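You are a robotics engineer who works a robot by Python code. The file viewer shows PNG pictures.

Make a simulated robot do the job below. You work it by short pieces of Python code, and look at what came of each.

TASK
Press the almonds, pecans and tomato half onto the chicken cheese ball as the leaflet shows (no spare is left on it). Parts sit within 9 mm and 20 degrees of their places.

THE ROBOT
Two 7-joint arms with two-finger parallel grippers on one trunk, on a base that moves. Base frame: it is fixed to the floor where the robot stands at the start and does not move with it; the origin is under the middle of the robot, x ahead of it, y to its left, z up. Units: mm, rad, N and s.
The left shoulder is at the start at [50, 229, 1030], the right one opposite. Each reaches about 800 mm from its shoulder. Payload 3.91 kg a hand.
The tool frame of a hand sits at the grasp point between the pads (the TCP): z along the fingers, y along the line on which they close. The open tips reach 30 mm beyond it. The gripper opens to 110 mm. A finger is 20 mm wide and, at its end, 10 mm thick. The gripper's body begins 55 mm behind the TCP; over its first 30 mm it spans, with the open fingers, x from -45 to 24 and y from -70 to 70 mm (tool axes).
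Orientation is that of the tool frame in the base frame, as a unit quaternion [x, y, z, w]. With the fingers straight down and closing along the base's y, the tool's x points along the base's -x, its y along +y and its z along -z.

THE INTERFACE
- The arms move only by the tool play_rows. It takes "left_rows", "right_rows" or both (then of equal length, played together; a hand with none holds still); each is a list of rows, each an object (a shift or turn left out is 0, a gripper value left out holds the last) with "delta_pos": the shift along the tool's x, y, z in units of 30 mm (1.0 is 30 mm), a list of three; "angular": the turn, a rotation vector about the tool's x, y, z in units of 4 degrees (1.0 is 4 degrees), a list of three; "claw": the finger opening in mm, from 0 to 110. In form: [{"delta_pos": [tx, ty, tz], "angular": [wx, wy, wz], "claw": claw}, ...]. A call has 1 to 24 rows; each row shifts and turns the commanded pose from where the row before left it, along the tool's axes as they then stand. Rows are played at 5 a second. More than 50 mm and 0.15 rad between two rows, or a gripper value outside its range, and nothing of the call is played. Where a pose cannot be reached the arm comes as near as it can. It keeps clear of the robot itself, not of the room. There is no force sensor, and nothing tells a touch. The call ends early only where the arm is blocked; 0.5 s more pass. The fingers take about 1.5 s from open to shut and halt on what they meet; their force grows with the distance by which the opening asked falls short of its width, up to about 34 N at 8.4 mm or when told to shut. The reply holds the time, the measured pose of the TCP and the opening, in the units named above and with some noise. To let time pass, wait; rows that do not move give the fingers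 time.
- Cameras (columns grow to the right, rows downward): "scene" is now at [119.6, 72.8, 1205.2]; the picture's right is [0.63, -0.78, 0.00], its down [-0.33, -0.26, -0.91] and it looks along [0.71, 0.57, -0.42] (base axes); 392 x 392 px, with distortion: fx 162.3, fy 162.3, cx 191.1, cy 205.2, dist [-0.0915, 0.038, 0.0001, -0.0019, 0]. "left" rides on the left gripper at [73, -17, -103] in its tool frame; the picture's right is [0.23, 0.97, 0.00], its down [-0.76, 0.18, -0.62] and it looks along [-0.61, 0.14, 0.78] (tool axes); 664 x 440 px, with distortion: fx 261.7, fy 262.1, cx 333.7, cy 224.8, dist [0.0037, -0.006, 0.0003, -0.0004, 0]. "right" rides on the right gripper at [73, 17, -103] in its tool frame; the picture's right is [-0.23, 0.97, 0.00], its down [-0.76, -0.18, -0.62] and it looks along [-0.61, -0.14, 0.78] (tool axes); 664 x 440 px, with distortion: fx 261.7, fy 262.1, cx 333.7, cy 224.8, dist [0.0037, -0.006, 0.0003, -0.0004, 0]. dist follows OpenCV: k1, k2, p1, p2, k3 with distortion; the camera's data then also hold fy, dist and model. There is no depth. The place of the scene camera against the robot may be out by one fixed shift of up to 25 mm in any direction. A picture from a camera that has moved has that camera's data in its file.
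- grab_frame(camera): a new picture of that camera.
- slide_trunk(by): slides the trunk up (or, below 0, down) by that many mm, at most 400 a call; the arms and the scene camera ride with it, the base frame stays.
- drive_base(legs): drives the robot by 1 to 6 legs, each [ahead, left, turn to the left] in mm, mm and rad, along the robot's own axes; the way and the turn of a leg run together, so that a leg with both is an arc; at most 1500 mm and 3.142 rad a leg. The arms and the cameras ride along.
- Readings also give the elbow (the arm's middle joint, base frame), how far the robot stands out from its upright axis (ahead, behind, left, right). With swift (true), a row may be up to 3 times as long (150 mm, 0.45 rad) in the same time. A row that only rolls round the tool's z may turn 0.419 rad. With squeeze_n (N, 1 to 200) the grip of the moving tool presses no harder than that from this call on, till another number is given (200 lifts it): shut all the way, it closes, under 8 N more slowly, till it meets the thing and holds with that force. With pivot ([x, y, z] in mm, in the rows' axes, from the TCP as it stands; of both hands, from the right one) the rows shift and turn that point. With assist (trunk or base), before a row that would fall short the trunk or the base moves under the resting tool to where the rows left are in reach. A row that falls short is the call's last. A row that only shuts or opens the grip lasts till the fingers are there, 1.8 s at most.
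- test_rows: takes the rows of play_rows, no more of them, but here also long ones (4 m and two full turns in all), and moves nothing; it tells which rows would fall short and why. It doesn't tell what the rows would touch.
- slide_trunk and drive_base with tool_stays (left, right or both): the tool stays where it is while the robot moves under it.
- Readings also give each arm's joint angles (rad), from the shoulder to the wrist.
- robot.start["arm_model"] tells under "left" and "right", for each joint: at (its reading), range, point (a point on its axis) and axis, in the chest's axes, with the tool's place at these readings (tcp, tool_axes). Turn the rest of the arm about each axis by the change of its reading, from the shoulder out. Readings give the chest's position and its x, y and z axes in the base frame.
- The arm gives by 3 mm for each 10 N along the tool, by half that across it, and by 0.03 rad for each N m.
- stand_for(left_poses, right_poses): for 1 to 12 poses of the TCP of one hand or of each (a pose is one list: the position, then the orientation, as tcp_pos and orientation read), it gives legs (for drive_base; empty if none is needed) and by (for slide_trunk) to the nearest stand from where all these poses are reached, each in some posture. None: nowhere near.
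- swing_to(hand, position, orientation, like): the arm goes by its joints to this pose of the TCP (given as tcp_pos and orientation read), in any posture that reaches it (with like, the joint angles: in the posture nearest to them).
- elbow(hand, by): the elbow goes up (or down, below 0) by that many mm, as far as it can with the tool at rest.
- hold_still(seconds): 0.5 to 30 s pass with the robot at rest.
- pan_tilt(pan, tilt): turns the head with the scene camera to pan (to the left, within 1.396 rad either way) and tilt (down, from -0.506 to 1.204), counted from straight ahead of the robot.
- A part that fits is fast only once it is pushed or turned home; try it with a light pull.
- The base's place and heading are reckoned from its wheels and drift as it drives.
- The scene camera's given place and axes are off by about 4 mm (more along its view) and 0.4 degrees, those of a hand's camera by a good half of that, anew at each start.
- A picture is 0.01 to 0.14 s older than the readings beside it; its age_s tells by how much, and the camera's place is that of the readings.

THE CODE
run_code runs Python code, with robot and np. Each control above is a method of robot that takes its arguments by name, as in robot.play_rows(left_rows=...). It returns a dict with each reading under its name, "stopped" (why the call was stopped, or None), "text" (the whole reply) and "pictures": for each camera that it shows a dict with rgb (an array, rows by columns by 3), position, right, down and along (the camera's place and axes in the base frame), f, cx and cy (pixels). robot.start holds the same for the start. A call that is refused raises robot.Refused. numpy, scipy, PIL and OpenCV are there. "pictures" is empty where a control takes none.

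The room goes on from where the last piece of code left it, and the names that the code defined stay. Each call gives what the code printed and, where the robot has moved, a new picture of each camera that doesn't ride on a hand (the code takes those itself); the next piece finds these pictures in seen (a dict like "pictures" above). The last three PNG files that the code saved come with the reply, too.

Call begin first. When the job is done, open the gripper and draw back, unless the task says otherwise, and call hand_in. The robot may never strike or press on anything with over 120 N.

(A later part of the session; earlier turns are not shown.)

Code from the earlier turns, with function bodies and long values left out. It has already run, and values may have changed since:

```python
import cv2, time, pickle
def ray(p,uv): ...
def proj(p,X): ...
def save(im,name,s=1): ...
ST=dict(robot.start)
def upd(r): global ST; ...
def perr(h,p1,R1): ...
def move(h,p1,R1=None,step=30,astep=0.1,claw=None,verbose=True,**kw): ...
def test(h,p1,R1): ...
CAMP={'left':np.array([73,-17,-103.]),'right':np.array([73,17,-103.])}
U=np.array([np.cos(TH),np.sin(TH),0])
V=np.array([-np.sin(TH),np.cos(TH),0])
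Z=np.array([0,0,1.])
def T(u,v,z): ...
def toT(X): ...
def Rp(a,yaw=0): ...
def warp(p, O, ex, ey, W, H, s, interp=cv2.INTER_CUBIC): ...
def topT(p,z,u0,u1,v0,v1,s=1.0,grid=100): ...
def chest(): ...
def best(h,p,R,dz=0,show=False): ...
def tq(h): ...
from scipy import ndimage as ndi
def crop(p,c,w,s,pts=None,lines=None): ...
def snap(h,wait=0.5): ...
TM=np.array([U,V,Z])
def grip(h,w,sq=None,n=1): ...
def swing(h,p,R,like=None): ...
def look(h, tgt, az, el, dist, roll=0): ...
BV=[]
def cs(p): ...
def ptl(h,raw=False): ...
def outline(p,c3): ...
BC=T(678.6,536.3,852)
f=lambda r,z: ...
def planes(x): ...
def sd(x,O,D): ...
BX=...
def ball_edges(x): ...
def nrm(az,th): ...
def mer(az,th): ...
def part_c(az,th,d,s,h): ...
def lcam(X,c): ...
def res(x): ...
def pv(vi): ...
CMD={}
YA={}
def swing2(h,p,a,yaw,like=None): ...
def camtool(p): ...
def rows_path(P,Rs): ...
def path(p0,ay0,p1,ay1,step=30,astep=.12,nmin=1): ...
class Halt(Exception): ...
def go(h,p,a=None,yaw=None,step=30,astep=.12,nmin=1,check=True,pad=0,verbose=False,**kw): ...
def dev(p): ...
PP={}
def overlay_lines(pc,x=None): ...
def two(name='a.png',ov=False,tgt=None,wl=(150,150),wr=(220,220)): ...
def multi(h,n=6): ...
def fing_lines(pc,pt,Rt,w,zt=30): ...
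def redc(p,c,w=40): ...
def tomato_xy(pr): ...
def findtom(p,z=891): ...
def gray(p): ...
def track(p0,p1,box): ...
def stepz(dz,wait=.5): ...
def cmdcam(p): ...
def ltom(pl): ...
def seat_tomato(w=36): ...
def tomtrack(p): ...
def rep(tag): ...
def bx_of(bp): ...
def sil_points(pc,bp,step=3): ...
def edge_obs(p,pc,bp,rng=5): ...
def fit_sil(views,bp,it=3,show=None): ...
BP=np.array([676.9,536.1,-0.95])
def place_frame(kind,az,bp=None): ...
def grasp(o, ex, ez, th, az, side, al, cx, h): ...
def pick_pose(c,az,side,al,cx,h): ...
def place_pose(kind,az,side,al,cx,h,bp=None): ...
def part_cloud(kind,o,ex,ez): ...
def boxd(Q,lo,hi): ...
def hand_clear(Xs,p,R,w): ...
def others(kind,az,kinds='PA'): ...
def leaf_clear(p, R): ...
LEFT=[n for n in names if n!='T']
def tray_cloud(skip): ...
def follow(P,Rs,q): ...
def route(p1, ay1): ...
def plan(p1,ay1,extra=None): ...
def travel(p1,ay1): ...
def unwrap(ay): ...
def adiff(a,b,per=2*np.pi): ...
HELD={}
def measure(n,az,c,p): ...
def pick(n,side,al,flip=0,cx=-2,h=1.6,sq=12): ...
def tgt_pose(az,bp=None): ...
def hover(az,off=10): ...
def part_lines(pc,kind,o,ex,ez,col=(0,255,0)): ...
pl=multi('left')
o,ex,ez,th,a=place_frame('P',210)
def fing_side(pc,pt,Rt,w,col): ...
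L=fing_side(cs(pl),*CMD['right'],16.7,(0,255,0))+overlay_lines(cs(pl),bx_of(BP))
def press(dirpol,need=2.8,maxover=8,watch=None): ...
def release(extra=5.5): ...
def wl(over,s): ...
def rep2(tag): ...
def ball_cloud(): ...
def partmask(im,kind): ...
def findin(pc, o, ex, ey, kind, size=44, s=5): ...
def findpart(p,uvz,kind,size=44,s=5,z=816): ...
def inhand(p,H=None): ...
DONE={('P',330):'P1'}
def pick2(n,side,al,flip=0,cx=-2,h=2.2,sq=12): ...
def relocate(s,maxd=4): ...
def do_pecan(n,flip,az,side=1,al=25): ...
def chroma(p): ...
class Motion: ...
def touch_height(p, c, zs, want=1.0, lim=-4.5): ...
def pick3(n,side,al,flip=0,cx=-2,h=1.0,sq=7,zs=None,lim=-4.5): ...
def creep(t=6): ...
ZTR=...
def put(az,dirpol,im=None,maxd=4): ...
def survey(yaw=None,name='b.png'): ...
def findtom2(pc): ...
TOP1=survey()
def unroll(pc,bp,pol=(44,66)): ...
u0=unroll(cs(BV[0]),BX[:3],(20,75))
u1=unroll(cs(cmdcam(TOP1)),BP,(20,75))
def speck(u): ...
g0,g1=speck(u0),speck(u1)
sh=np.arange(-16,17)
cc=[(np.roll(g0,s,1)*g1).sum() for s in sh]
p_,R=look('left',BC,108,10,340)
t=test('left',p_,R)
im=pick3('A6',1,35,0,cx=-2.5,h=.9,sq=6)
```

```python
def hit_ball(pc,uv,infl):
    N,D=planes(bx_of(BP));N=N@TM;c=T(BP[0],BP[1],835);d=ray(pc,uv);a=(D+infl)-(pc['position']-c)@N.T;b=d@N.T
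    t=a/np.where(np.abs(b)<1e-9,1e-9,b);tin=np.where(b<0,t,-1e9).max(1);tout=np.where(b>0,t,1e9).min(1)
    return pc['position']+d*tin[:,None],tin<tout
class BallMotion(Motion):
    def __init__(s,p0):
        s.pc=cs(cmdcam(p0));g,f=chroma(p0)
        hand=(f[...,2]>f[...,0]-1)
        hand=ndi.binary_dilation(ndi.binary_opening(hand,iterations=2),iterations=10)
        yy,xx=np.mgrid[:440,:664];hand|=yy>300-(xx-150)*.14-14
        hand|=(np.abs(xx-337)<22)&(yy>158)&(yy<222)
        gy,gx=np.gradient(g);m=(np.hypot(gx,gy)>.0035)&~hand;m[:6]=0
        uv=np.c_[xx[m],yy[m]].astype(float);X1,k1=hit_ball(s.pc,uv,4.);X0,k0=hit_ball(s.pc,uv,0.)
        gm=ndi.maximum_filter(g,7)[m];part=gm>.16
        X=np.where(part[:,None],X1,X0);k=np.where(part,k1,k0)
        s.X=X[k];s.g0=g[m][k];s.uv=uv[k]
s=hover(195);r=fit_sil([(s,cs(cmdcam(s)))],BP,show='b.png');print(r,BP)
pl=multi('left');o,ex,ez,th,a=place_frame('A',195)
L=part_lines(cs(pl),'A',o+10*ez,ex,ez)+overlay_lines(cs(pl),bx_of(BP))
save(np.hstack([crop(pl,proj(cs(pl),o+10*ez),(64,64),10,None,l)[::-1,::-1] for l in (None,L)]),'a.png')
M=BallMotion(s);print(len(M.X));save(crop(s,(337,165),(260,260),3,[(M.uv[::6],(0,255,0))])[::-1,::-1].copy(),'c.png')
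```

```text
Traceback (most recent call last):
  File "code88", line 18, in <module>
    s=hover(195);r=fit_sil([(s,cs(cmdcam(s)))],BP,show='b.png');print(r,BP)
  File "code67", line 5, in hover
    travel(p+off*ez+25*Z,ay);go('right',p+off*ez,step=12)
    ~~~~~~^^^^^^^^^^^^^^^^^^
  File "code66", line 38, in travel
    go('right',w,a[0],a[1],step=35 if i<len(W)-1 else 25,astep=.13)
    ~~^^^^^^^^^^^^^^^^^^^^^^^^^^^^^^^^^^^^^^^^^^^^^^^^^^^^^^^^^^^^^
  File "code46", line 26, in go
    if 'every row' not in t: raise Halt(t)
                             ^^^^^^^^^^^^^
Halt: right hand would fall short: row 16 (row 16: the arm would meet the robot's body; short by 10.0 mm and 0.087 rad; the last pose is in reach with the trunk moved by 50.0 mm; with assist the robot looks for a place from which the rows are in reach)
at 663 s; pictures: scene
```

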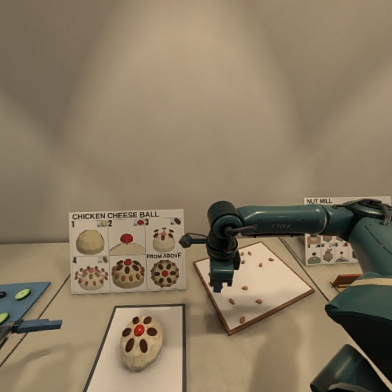

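```python
def route(p1,ay1):
    p0=CMD['right'][0];t0=toT(p0);t1=toT(p1);z=ZTR;a0,y0=YA['right']
    def up(t,a,y):
        # upright waypoint above the fingertips
        tip=t+toT(Rp(a,y)[:,2])*30;return T(tip[0],tip[1],max(t[2],z)),float(np.clip(a,-12,12))
    w0,b0=up(t0,a0,y0);w1,b1=up(t1,*ay1)
    if t0[2]>z-30: w0=T(t0[0],t0[1],max(t0[2],z));b0=a0
    W=[w0]+([T(745,330,z+10)] if (t0[1]-380)*(t1[1]-380)<0 else [])+[w1]
    d=np.r_[0,np.cumsum([np.linalg.norm(b-a) for a,b in zip(W[:-1],W[1:])])];d=d/d[-1] if d[-1]>1e-6 else np.linspace(0,1,len(d))
    return [(w,(b0+(b1-b0)*s,y0+(ay1[1]-y0)*s)) for w,s in zip(W,d)]+[(np.array(p1),ay1)]
def test_way(W):
    P_,Rs=[CMD['right'][0]],[CMD['right'][1]];p0,ay0=CMD['right'][0],YA['right']
    for w,a in W:
        a_,b_=path(p0,ay0,w,a,150,.45);P_+=a_[1:];Rs+=b_[1:];p0,ay0=w,a
    rows=rows_path(P_,Rs);return len(rows),robot.test_rows(right_rows=rows[:24])['text'][:230]
print(tq('right'),YA['right'],ST['right_opening'])
for az,al in((195,35),(195,42),(195,48),(165,35),(165,42),(225,48),(255,48),(285,35),(315,35),(135,42)):
    p_,ay=place_pose('A',az,1,al,-3,.8);ez=place_frame('A',az)[2]
    try:
        m,W,lc,q=plan(p_+10*ez+25*Z,ay);ay=W[-1][1]
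        print(az,al,round(lc),test_way(W+[(p_+10*ez,ay),(p_-4*ez,ay)]))
    except Halt as e: print(az,al,e)
```

```text
[739.5 329.9 995.1] (np.float64(1.0664424818838114), np.float64(-1.700392699666783)) 12.0
195 35 174 (10, 'every row is in reach')
195 42 174 (10, 'every row is in reach')
195 48 174 (10, 'every row is in reach')
165 35 173 (9, 'every row is in reach')
165 42 173 (9, 'every row is in reach')
225 48 169 (11, 'every row is in reach')
255 48 162 (12, 'every row is in reach')
285 35 no route
315 35 75 (10, 'every row is in reach')
135 42 173 (8, 'every row is in reach')
at 663 s; pictures: scene
```

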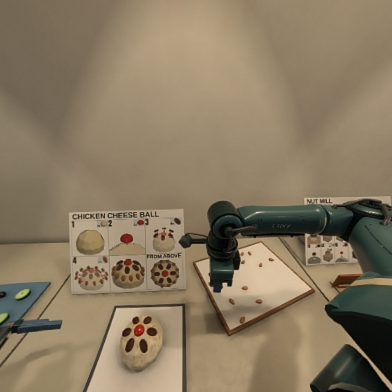

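```python
s=hover(195);r=fit_sil([(s,cs(cmdcam(s)))],BP,show='b.png');print(r,BP)
pl=multi('left');o,ex,ez,th,a=place_frame('A',195)
L=part_lines(cs(pl),'A',o+10*ez,ex,ez)+overlay_lines(cs(pl),bx_of(BP))
save(np.hstack([crop(pl,proj(cs(pl),o+10*ez),(64,64),10,None,l)[::-1,::-1] for l in (None,L)]),'a.png')
M=BallMotion(s);print(len(M.X));save(crop(s,(337,165),(260,260),3,[(M.uv[::9],(0,255,0))])[::-1,::-1].copy(),'c.png')
```

```text
hover 195 dev [-0.32 -1.98 -0.25] open 12.0 q [1.417, -0.019, -2.117, 2.217, -2.368, 1.717, -0.604]
(array([678.046, 537.759,  -0.95 ]), [51], np.float64(0.4), np.float64(0.32)) [676.35  535.388  -0.95 ]
1156
at 670 s; pictures: scene, b.png, a.png, c.png
```

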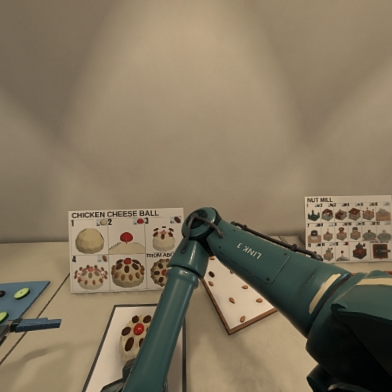

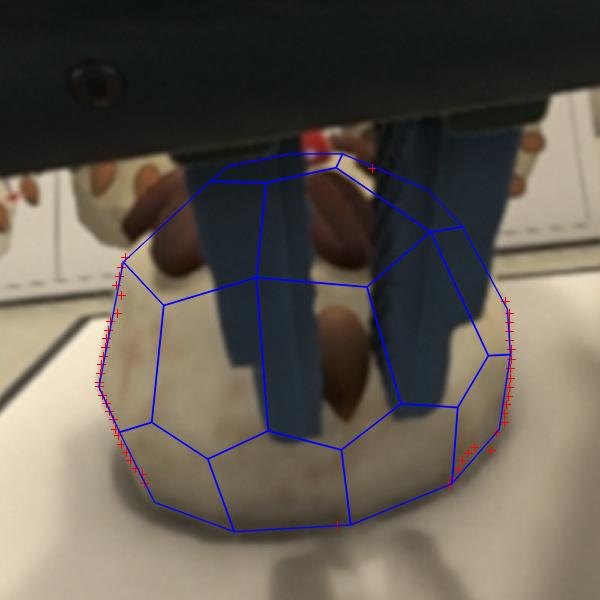

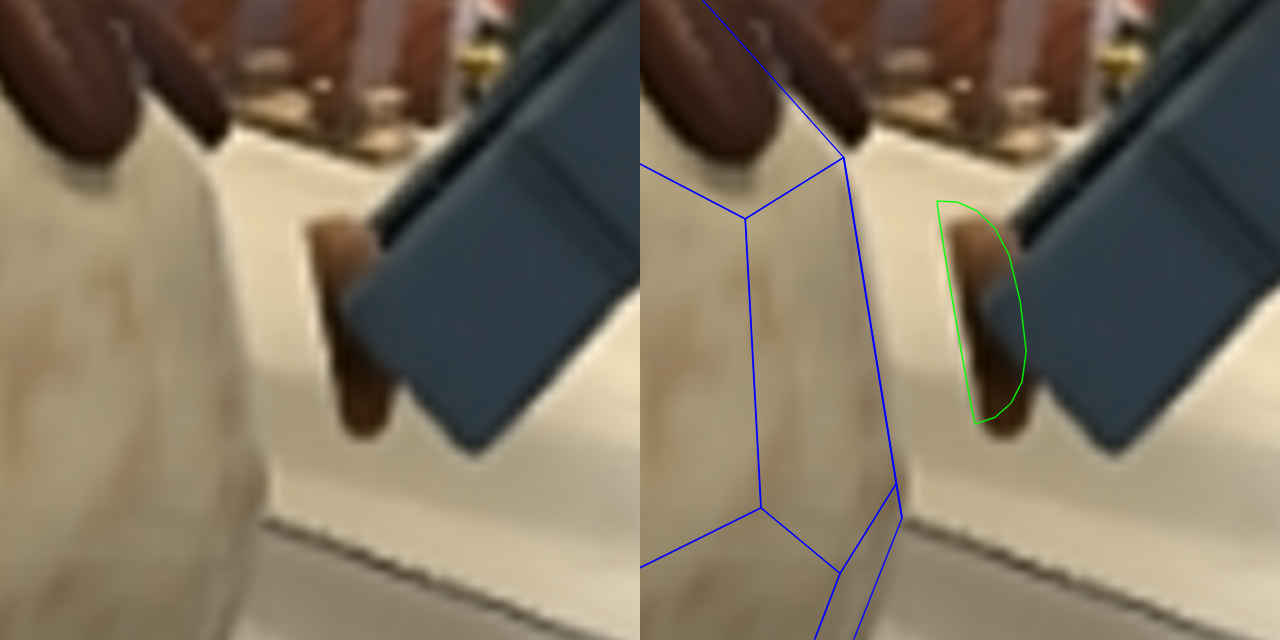

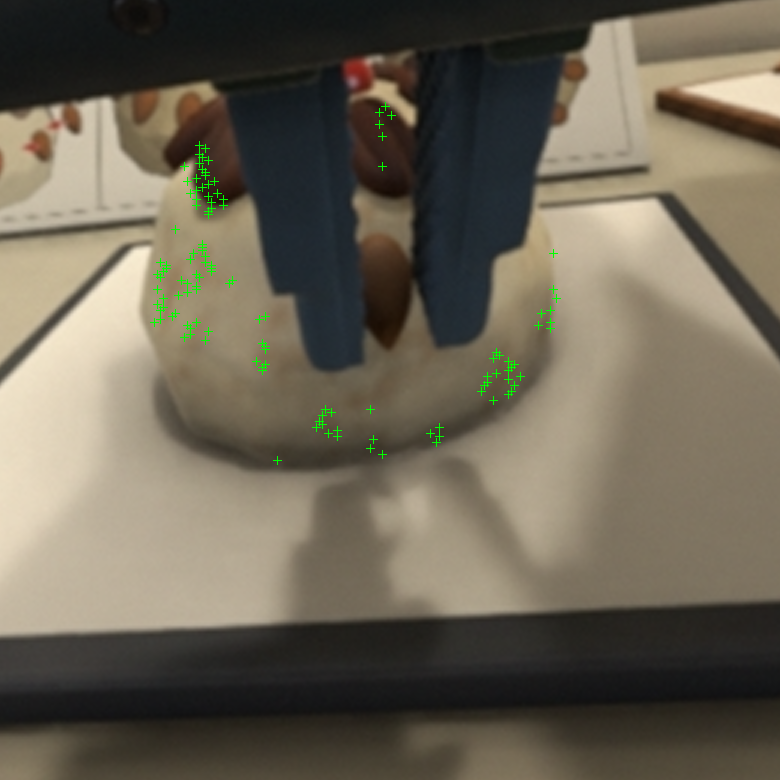

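```python
def tangential(s,az,maxd=4.5):
    r=fit_sil([(s,cs(cmdcam(s)))],BP);d=r[0][:2]-BP[:2];a=np.radians(az);t=np.array([-np.sin(a),np.cos(a)])
    print('  ball fit',r[1:],'tangential',round(d@t,1),'radial',round(d@[np.cos(a),np.sin(a)],1))
    if r[1][0]<20 or abs(d@t)>maxd: fit_sil([(s,cs(cmdcam(s)))],BP,show='b.png');raise Halt('ball not where expected')
    return t*(d@t)
def pressA(shift,need=3.3,maxover=7.6,watch=None):
    az=HELD['az'];bp=BP.copy();bp[:2]+=shift
    p,ay=tgt_pose(az,bp);ay=unwrap(ay);o,ex,ez,th,a=place_frame('A',az,bp)
    go('right',p+4.5*ez,*ay,step=3);s0=multi('right',3) if upd(robot.hold_still(seconds=.5)) else None
    M=BallMotion(s0);t=np.zeros(3);x=4.5;lg=[]
    while True:
        x-=1.5;go('right',p+x*ez,check=False);upd(robot.hold_still(seconds=.5));s=multi('right',3)
        t=M(s,t-ez*.7);over=(4.5-x)+t@ez;lg.append((x,round(float(over),1),round(float(t@ex),1)))
        if watch is not None: watch(x,s)
        if (over>=need and x<=-1.4) or x<=-maxover+1.5: break
    upd(robot.hold_still(seconds=1));s=multi('right',3)
    print('  press (aim, past contact, down-slope)',lg,'open',ST['right_opening'],'dev',dev(s)[0])
    HELD.update(p=p,ez=ez,over=over);return s
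WL=[pl];cb_=proj(cs(pl),T(BP[0],BP[1],850));bb2=(cb_[0]-20,cb_[1]-25,cb_[0]+45,cb_[1]+35)
def wl(x,s): WL.append(multi('left',3));print('    left cam: ball px',x,track(WL[0],WL[-1],bb2).round(2))
s1=pressA(tangential(s,195),watch=wl)
save(np.hstack([crop(q,proj(cs(pl),o),(54,54),8)[::-1,::-1] for q in WL[-3:]]),'a.png')
```

```text
ball fit ([51], np.float64(0.4), np.float64(0.32)) tangential -1.9 radial -2.3
    left cam: ball px 3.0 [-0.02  0.01]
    left cam: ball px 1.5 [-0.02  0.01]
    left cam: ball px 0.0 [ 0.05 -0.02]
    left cam: ball px -1.5 [ 0.28 -0.03]
    left cam: ball px -3.0 [ 0.44 -0.03]
    left cam: ball px -4.5 [1.34 0.31]
  press (aim, past contact, down-slope) [(3.0, 0.1, -0.5), (1.5, -0.1, -0.6), (0.0, 0.1, -1.2), (-1.5, 1.7, -1.2), (-3.0, 3.1, -1.2), (-4.5, 4.4, -1.1)] open 12.3 dev [-1.42 -0.45  1.68]
at 678 s; pictures: scene, a.png
```

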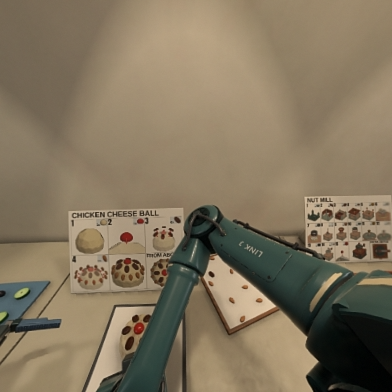

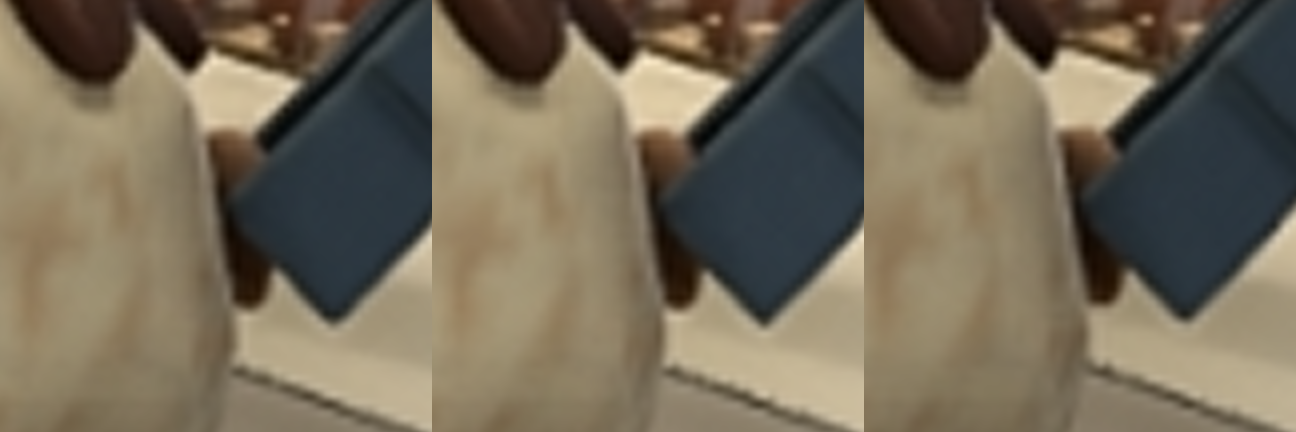

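```python
s2,s3=release(5.0);pl2=multi('left');print(ST['right_opening'],track(WL[0],pl2,bb2).round(2))
save(np.hstack([crop(q,(337,180),(107,133),3)[:399,:320][::-1,::-1] for q in (s1,s2,s3)]+[crop(pl2,proj(cs(pl),o),(50,50),8)[:399][::-1,::-1]]),'a.png')
```

```text
17.1 [1.2  0.36]
at 681 s; pictures: scene, a.png
```

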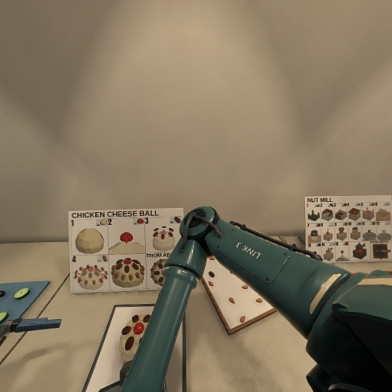

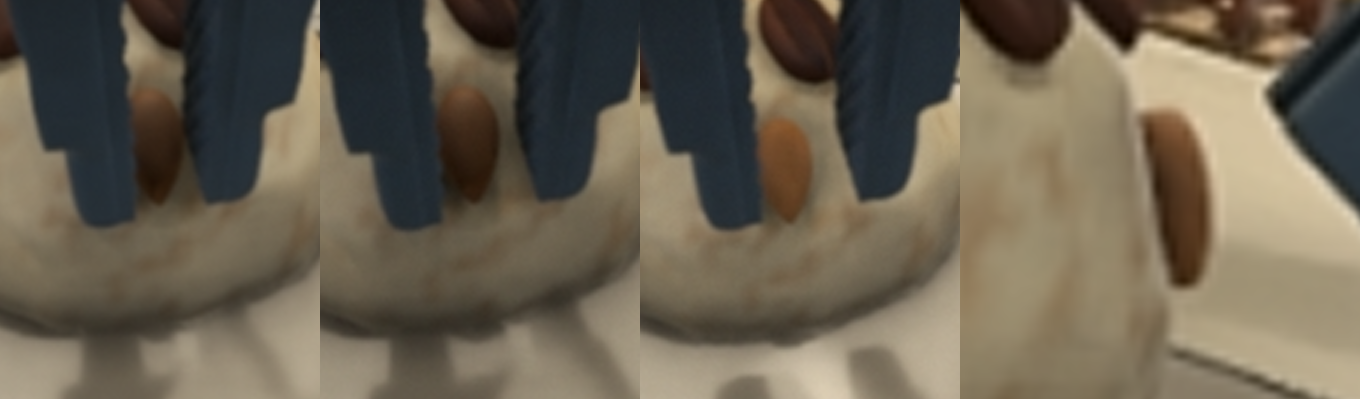

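```python
DONE[('A',195)]='A6'
p_,R=look('left',T(640,530,930),112,5,480);print(toT(p_),test('left',p_,R));move('left',p_,R)
pl=snap('left');pc=cs(pl);pt,Rt=CMD['right'];a=np.linspace(0,2*np.pi,40)
L=[]
for c,r in ((pt+Rt@CAMP['right']-Rt[:,2]*5,38),(pt-Rt[:,2]*190,55)):
    d=c-pc['position'];d/=np.linalg.norm(d);e1=np.cross(d,Z);e1/=np.linalg.norm(e1);e2=np.cross(d,e1)
    L.append((proj(pc,c+r*(np.outer(np.cos(a),e1)+np.outer(np.sin(a),e2))),(0,255,0)))
save(crop(pl,proj(pc,pt-Rt[:,2]*70),(260,200),4.5,None,L)[::-1,::-1].copy(),'a.png')
```

```text
[ 514.246  862.496 1004.832] every row is in reach
left at [243.7, 975.8, 1005.2] err (array([1.5, 1.3, 0.4]), 0.26) open 109.9 t 683.0
at 684 s; pictures: scene, a.png
```

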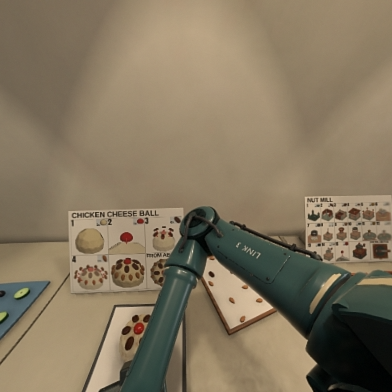

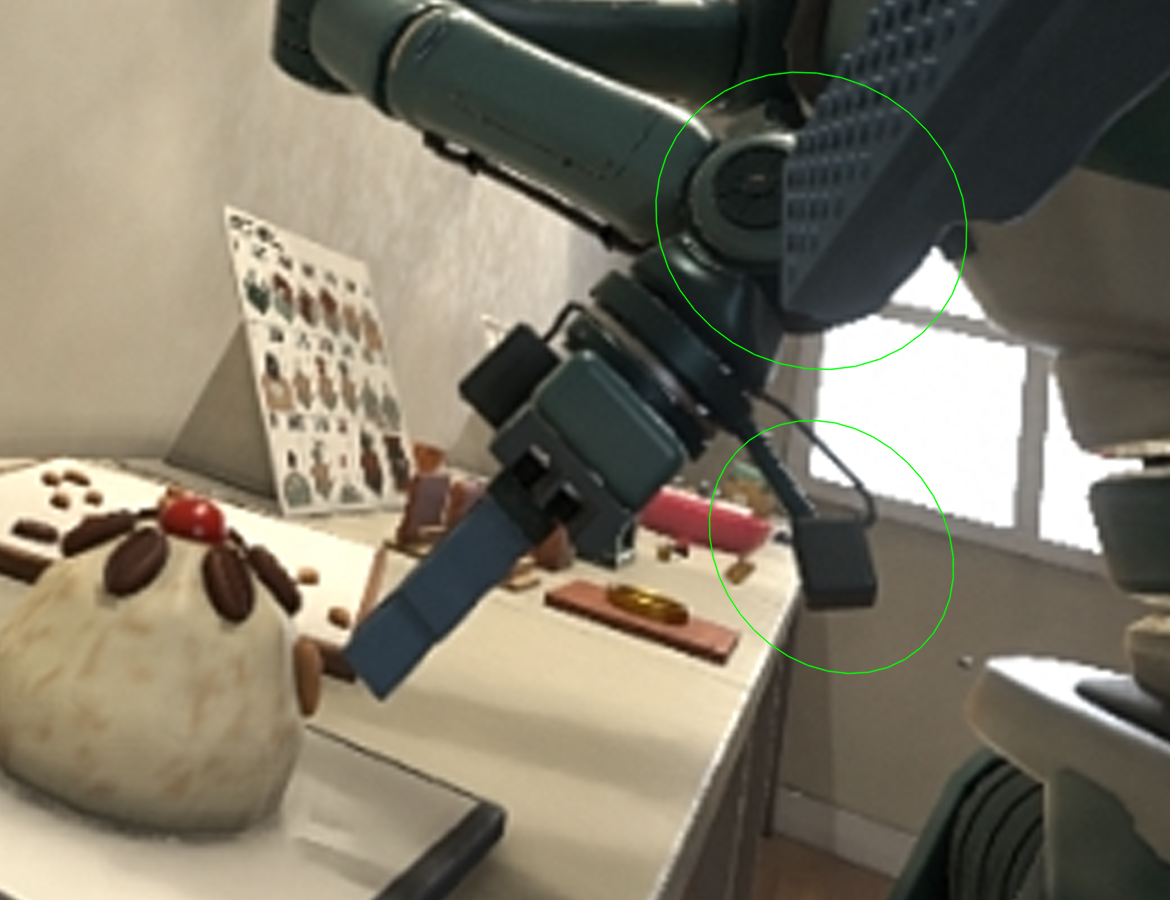

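```python
def check_after(az):
    a0,y0=YA['right'];tip=CMD['right'][0]+CMD['right'][1][:,2]*30;t=toT(tip)
    go('right',T(t[0],t[1],ZTR),0,y0,step=25);grip('right',60)
    # slide inward until the camera looks nearly straight down on the ball
    R=Rp(-5,y0);f=np.array([np.cos(y0),np.sin(y0)]);q=T(BP[0]-55*f[0],BP[1]-55*f[1],1075)-R@CAMP['right']
    go('right',q,-5,y0,step=30);upd(robot.hold_still(seconds=.5));p=multi('right',3);pc=cs(cmdcam(p))
    r=fit_sil([(p,pc)],BP);r=fit_sil([(p,pc)],r[0]);print('  ball now',r[0][:2].round(1),r[1:],'moved',(r[0]-BP)[:2].round(1))
    if r[1][0]<25 or np.linalg.norm((r[0]-BP)[:2])>7: fit_sil([(p,pc)],BP,show='b.png');raise Halt('ball fit')
    BP[:2]=r[0][:2];offs=[]
    for a in range(30,360,60):
        o,ex,ez,th,_=place_frame('P',a)
        if ez@(pc['position']-o)/np.linalg.norm(pc['position']-o)<.55: continue
        r=findin(pc,o+3.5*ez,ex,np.cross(ez,ex),'P',size=38)
        if r and 330<r['area']<520: offs.append(r['c'][1])
    tw=np.degrees(np.mean(offs)/33.4) if offs else 0;print('  pecan ring turn',round(tw,1),np.round(offs,1),'tomato',(findtom2(pc)-BP[:2]).round(1))
    if len(offs)>=3 and abs(tw+.3)>1.0: BP[2]+=(tw+.3)*.7
    L=[]
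    for (k,a) in DONE:
        if k=='A': L+=part_lines(pc,k,*place_frame(k,a)[:3])
    return np.hstack([crop(p,proj(pc,T(BP[0],BP[1],860)),(190,190),640/190,None,l)[:640,:640][::-1,::-1] for l in (None,L)])
def place_almond(az,im=None):
    s=hover(az)
    if ST['right_opening']<HELD['w']-1.2: raise Halt('slipped')
    sh=tangential(s,az)
    s1=pressA(sh);s2,s3=release(4.5);DONE[('A',az)]=HELD['n']
    row=np.hstack([crop(q,(337,180),(107,107),3)[:320,:320][::-1,::-1] for q in (s,s1,s2,s3)])
    save(row if im is None else np.vstack([im,row]),'a.png')
    BP[:2]-=1.2*np.array([np.cos(np.radians(az)),np.sin(np.radians(az))])
    save(check_after(az),'b.png')
def do_almond(n,az,al):
    im=pick3(n,1,al,0,cx=-2.5,h=.9,sq=6);place_almond(az,im)
BP[:2]+=(1.3,.4)
save(check_after(195),'c.png')
do_almond('A2',15,48)
```

```text
ball now [673.3 536.6] ([81], np.float64(0.17), np.float64(1.34)) moved [-4.4  0.8]
  pecan ring turn -0.3 [-1.1 -0.5  0.4  0.6] tomato [ 0.7 -1. ]
A2 hover: moved [-5.9  1.7] 1.8 L,W 23.1 12.3 skew 0.12 tip ok True
Traceback (most recent call last):
  File "code94", line 35, in <module>
    do_almond('A2',15,48)
    ~~~~~~~~~^^^^^^^^^^^^
  File "code94", line 32, in do_almond
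    im=pick3(n,1,al,0,cx=-2.5,h=.9,sq=6);place_almond(az,im)
  File "code79", line 18, in pick3
    if np.linalg.norm(c2-c)>5 or abs(az2-az)>.3 or not((170<r['area']<290) if k=='A' else (290<r['area']<470)): save(s1['rgb'],'a.png',2);save(r['im'],'b.png');raise Halt('part looks different')
                                                                                                                                                                ^^^^^^^^^^^^^^^^^^^^^^^^^^^^^^^^^^
Halt: part looks different
at 696 s; pictures: scene, c.png, a.png, b.png
```

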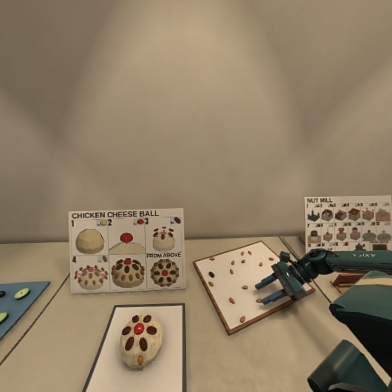

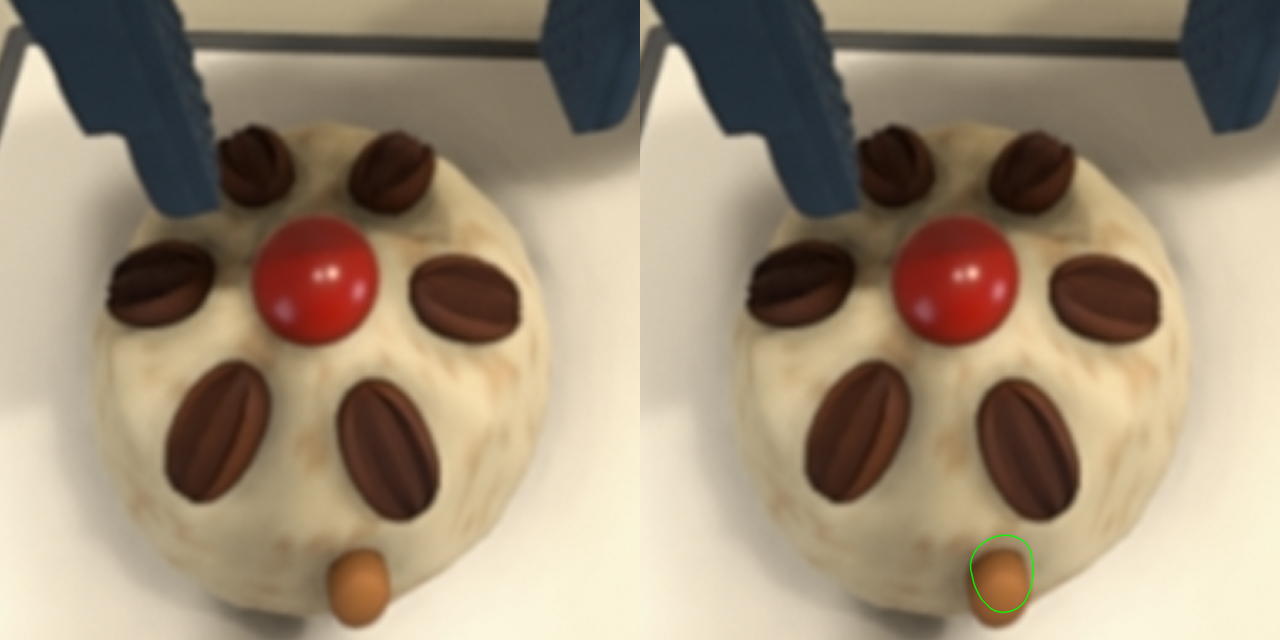

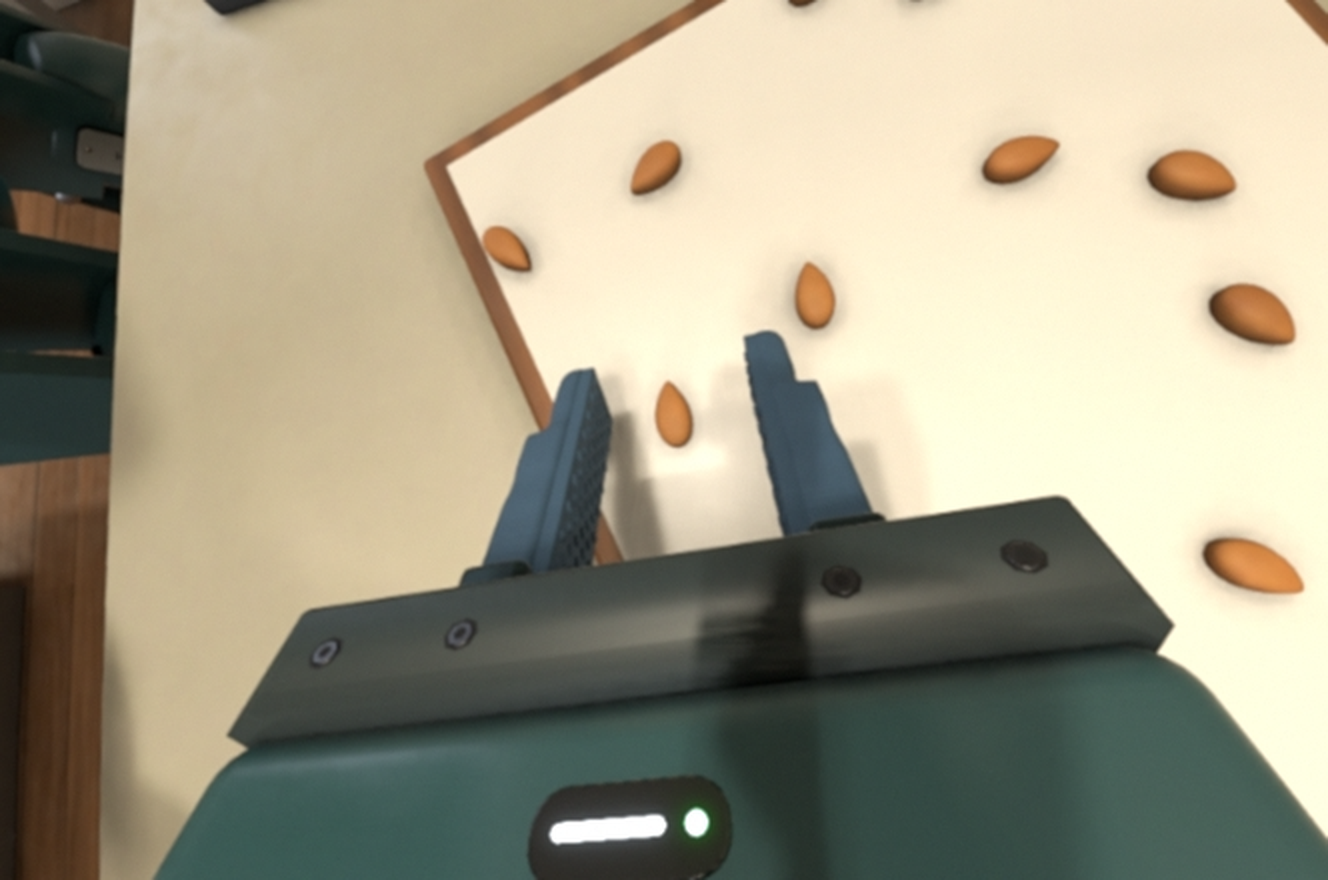

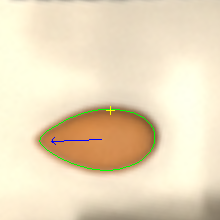

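```python
s=snap('right');print(dev(s),perr('right',*CMD['right']),ST['chest position'],ST['robot x, y, heading'])
for n in LEFT:
    uv=proj(cs(s),T(*PP[n]['c'],816))
    if 10<uv[0]<650 and 10<uv[1]<230:
        r=findpart(s,PP[n]['c'],n[0]);r2=findpart(cmdcam(s),PP[n]['c'],n[0]);print(n,(r['c']-PP[n]['c']).round(1),(r2['c']-PP[n]['c']).round(1))
```

```text
(array([ 4.36,  1.3 , -6.68]), array([ 0.24, -0.26, -0.11])) (array([ 6.3,  4. , -5.4]), 0.4) [207.5, 499.4, 1203.2] [208.7, 496.5, 0.696]
A0 [-8.2 -0.5] [-12.   -1.3]
A1 [-0.8  0.8] [-5.3  5.3]
A2 [-0.8  1.4] [-6.   1.8]
A3 [-1.2  0.8] [-4.2  2.4]
A5 [-0.5  0.3] [-0.2  3. ]
A8 [-0.3  1. ] [1.8 2.6]
A9 [-0.3  0.7] [1.5 0.3]
at 697 s; pictures: scene
```

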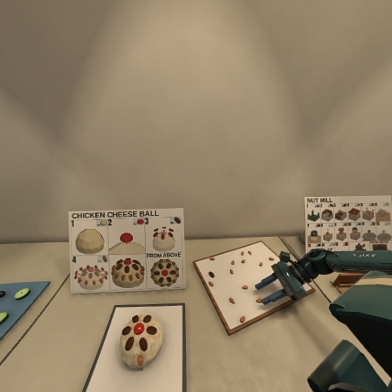

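```python
go('right',CMD['right'][0]+30*Z,step=15)
swing2('right',CMD['right'][0],*YA['right'],ST['right_joint angles']);print(dev(snap('right')))
def go(h,p,a=None,yaw=None,step=30,astep=.12,nmin=1,check=True,pad=0,verbose=False,**kw):
    p=np.array(p,float);ay0=YA[h];ay=(ay0[0] if a is None else a,ay0[1] if yaw is None else yaw)
    P,Rs=path(CMD[h][0],ay0,p,ay,step,astep,nmin);rows=rows_path(P,Rs)
    for i in range(0,len(rows),24):
        rr=rows[i:i+24]
        t=robot.test_rows(**{h+'_rows':rr})['text']
        if 'every row' not in t: raise Halt(t)
        r=upd(robot.play_rows(**{h+'_rows':rr},**kw))
        j=min(i+len(rr),len(P)-1);t=j/(len(P)-1)
        CMD[h]=(P[j],Rs[j]);YA[h]=(ay0[0]+(ay[0]-ay0[0])*t,ay0[1]+(ay[1]-ay0[1])*t)
        if r.get('stopped') or 'short' in r['text']: raise Halt(r['text'][-400:])
        e=np.linalg.norm(perr(h,*CMD[h])[0])
        if e>(7.5 if not check else 5): raise Halt(f'off the aim by {e}')
    if verbose: print(h,tq(h),'err',perr(h,*CMD[h]),'q',ST[h+'_joint angles'])
def release(extra=4.5):
    w=grip('right',HELD['w']+extra);s1=snap('right',.5)
    zt=CMD['right'][1][:,2];ez=HELD['ez'];u_=ez-zt;u_/=np.linalg.norm(u_);p0=CMD['right'][0]
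    go('right',p0+10*u_,step=10,check=False);go('right',p0+18*u_,step=10,check=False)
    go('right',p0+18*u_+12*Z,step=12)
    s2=snap('right');return s1,s2
BP[:]=(677.6,535.8,-.95)
do_almond('A2',15,48)
```

```text
right swung to [773.2 140.6 899.2] err (array([-0.4, -1.1, -0. ]), 0.16) [1.393, 1.815, -2.035, 1.792, -0.604, 0.892, -1.871] t 698.2
(array([0.07, 0.33, 0.78]), array([ 0.08,  0.07, -0.09]))
A2 hover: moved [0.8 1. ] 1.8 L,W 22.3 11.8 skew 0.12 tip ok True
  low: along, across 1.4 -0.2 turn 0.2
  touch: n 2769 z [ 0.   -1.06 -2.1  -1.94] surface at 814.8 lift [(np.float64(2.0), np.float64(0.33)), (np.float64(2.5), np.float64(0.95))]
  shut 11.9 11.9 in hand [-1.4  0.8] turn -4.3 L,W 22.8 10.2 tip -4
hover 15 dev [ 0.14 -0.26  0.3 ] open 11.9 q [1.176, 0.283, -1.438, 1.349, -1.62, 1.627, 1.211]
  ball fit ([86], np.float64(0.34), np.float64(0.46)) tangential 0.8 radial 2.2
  press (aim, past contact, down-slope) [(3.0, 0.9, -0.3), (1.5, 1.3, -0.1), (0.0, 2.9, -0.1), (-1.5, 4.3, -0.0)] open 11.9 dev [ 3.96 -0.18  1.41]
  ball now [678.6 537.2] ([100], np.float64(0.68), np.float64(-0.07)) moved [2.2 1.7]
  pecan ring turn -0.1 [ 0.3 -0.7 -0.4  0.1  0.3] tomato [ 0.5 -0.9]
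at 736 s; pictures: scene, a.png, b.png
```

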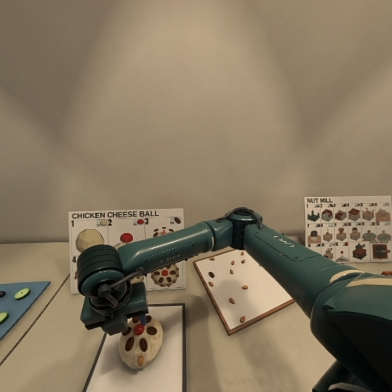

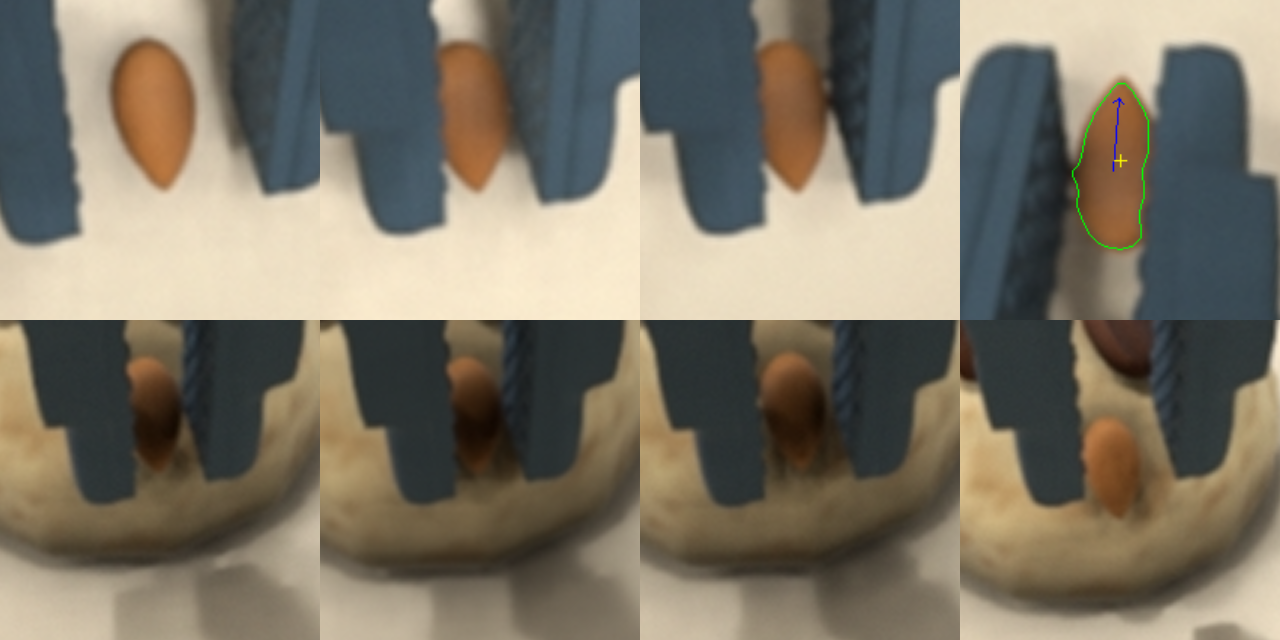

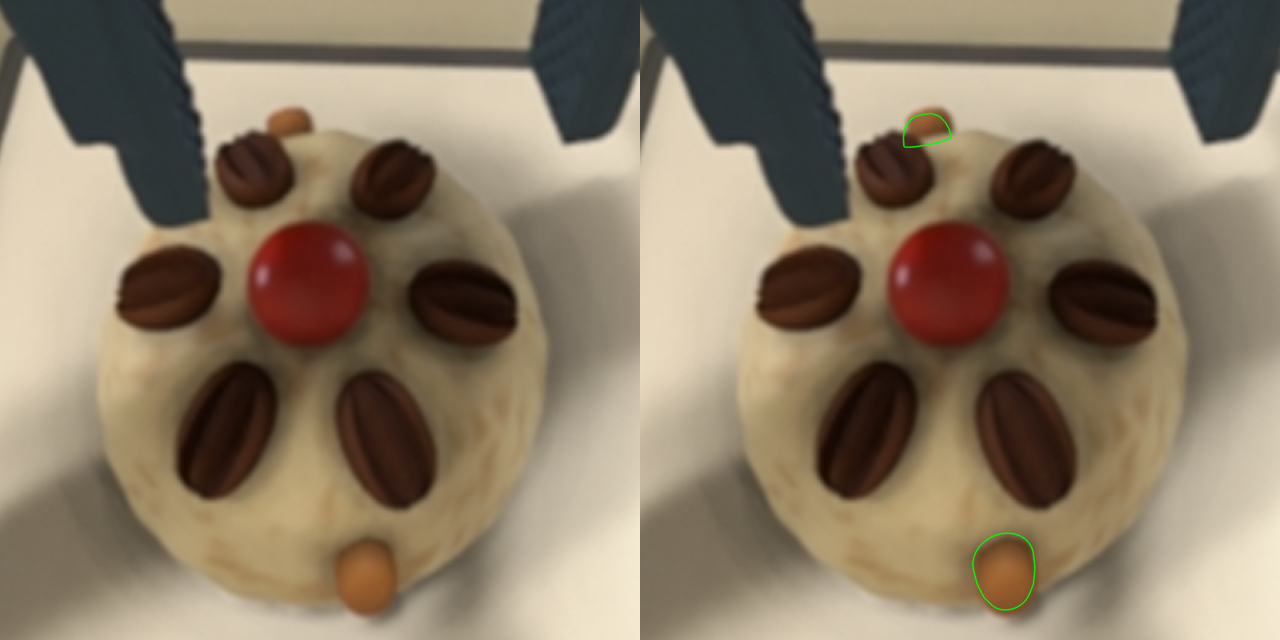

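```python
do_almond('A7',165,35)
import shutil;shutil.copy('a.png','c.png')
do_almond('A3',345,48)
```

```text
A7 hover: moved [-2.2 -2.2] 0.5 L,W 22.2 12.4 skew 0.14 tip ok True
  low: along, across 0.7 0.8 turn -0.8
  touch: n 4142 z [ 0.   -1.03 -1.8  -1.82] surface at 814.9 lift [(np.float64(2.1), np.float64(1.96)), (np.float64(1.0), np.float64(0.93))]
  shut 12.3 12.3 in hand [-0.  1.] turn -5.7 L,W 22.5 9.6 tip -6
hover 165 dev [-0.43 -0.37  1.24] open 12.3 q [1.457, -0.222, -2.051, 1.861, -1.991, 1.723, -0.279]
  ball fit ([38], np.float64(0.25), np.float64(-0.03)) tangential 0.6 radial 0.9
  press (aim, past contact, down-slope) [(3.0, -0.8, -0.8), (1.5, -0.1, -1.2), (0.0, 1.2, -1.2), (-1.5, 2.5, -1.1), (-3.0, 3.3, -0.9)] open 12.5 dev [-2.81  1.15  2.35]
  ball now [676.7 536. ] ([88], np.float64(0.48), np.float64(-0.26)) moved [-3.  -0.8]
  pecan ring turn -1.1 [-0.9 -0.7 -0.3 -0.7] tomato [ 0.1 -0.6]
A3 hover: moved [-0.6  1.8] -3.5 L,W 22.2 11.7 skew 0.11 tip ok True
  low: along, across 0.4 0.6 turn 0.4
  touch: n 4118 z [ 0.   -1.01 -2.02 -2.92 -2.54] surface at 814.2 lift [(np.float64(1.4), np.float64(1.13))]
  shut 12.1 12.1 in hand [-1.9  0.9] turn -4.0 L,W 23.1 10.4 tip -4
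hover 345 dev [ 1.17 -1.45  2.01] open 12.1 q [1.152, 0.518, -1.449, 1.593, -1.592, 1.435, 1.71]
  ball fit ([87], np.float64(0.33), np.float64(-0.43)) tangential 0.6 radial 3.9
  press (aim, past contact, down-slope) [(3.0, 0.1, 0.5), (1.5, 0.6, -0.1), (0.0, 1.9, -0.1), (-1.5, 3.3, 0.0)] open 12.1 dev [ 2.93 -0.68  2.41]
  ball now [678.6 535.6] ([99], np.float64(0.25), np.float64(-0.01)) moved [ 3.1 -0.8]
  pecan ring turn -0.7 [-0.3 -1.  -0.4 -0. ] tomato [-0.1 -1. ]
at 824 s; pictures: scene, c.png, a.png, b.png
```

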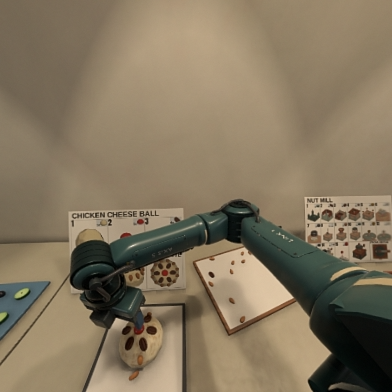

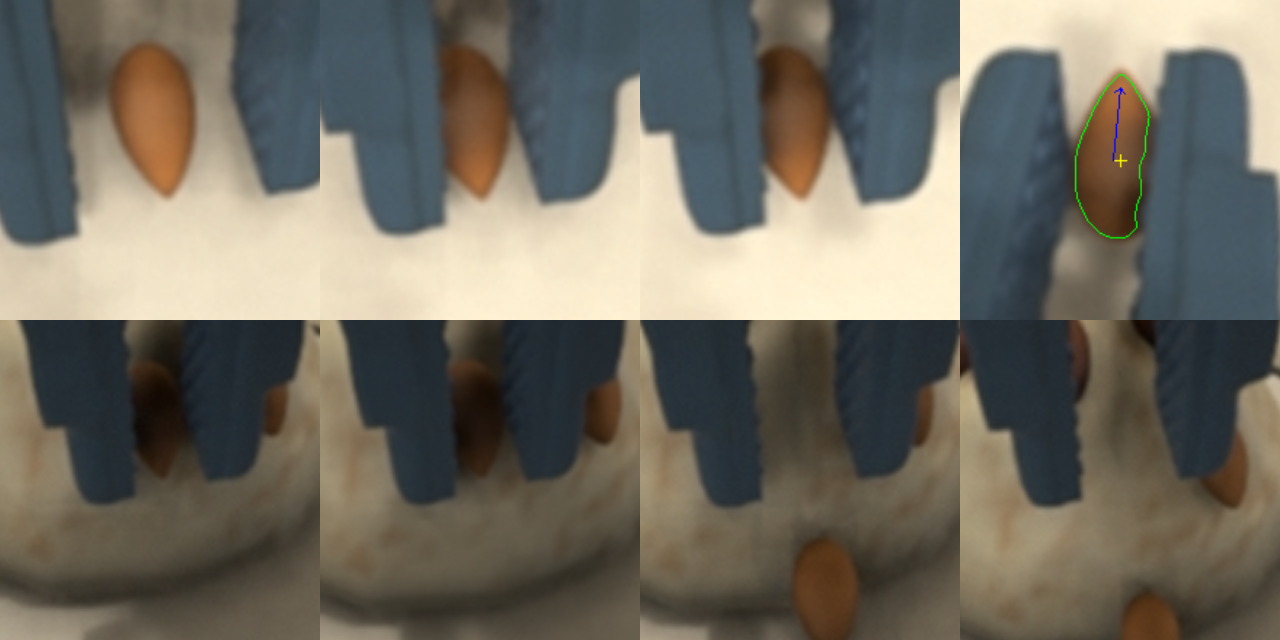

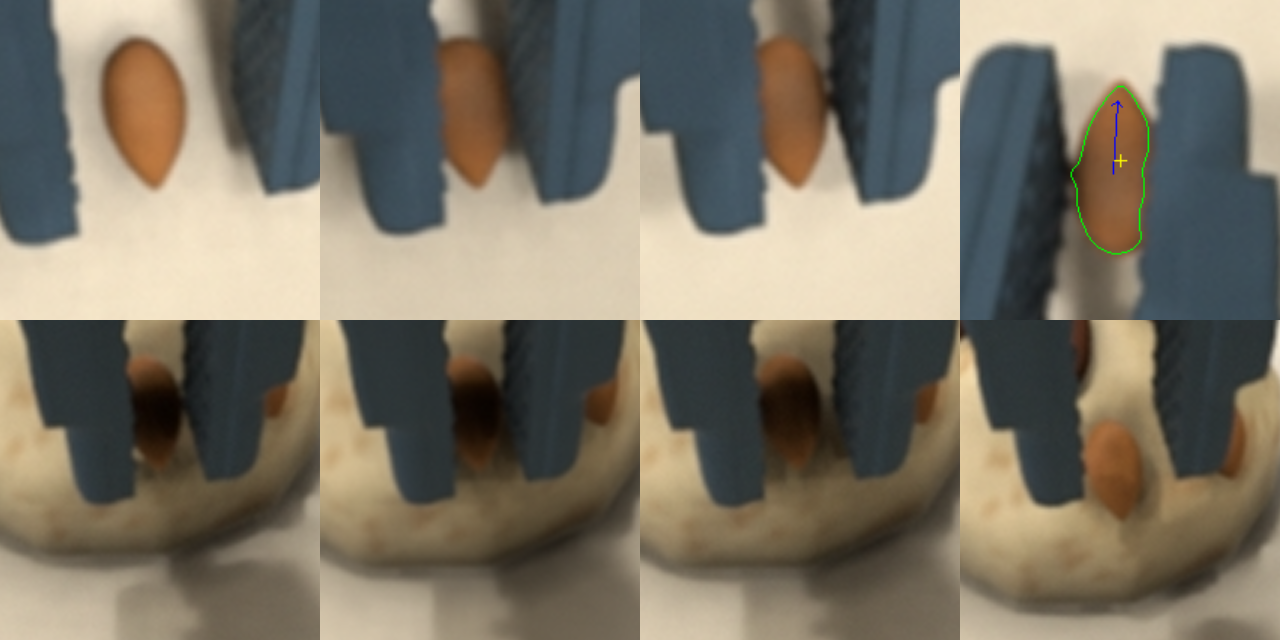

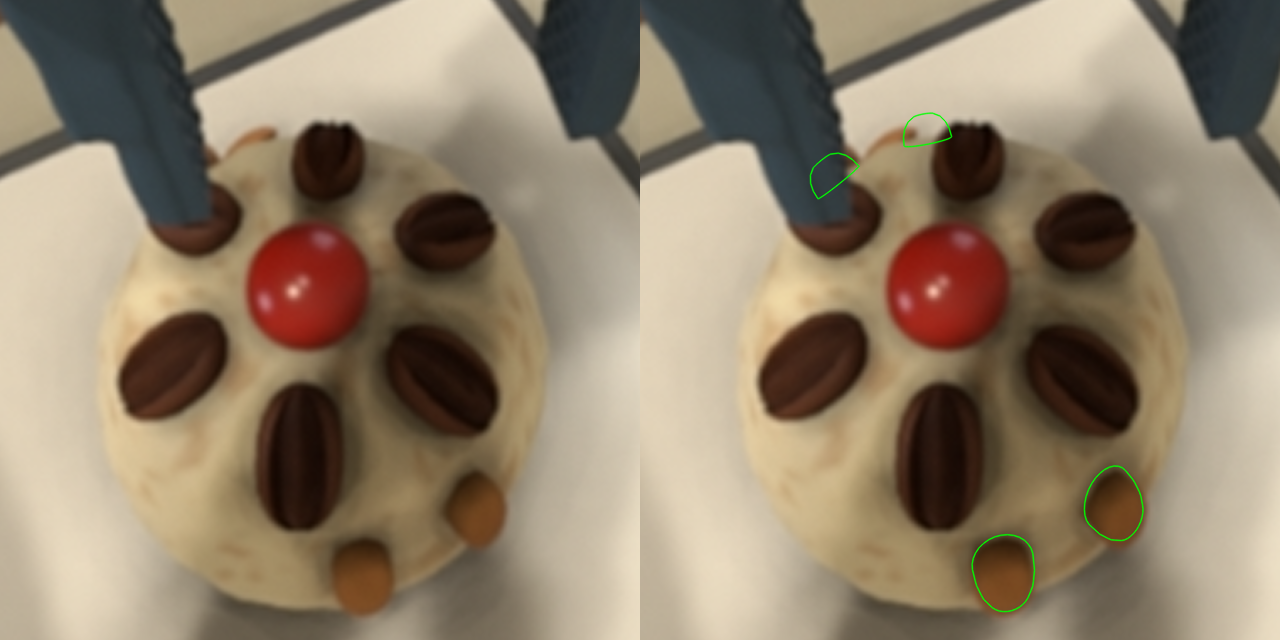

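```python
del DONE[('A',165)];BP[:2]=(677.7,535.9)
R=Rp(-8,-.2);travel(T(BP[0]-75,BP[1]+10,1050)-R@CAMP['right'],(-8,-.2))
upd(robot.hold_still(seconds=.5));p=multi('right',3)
save(p['rgb'][:300][::-1,::-1].copy(),'a.png',2)
save(topT(cs(cmdcam(p)),816,570,690,490,610,6,10),'b.png')
```

```text
at 832 s; pictures: scene, a.png, b.png
```

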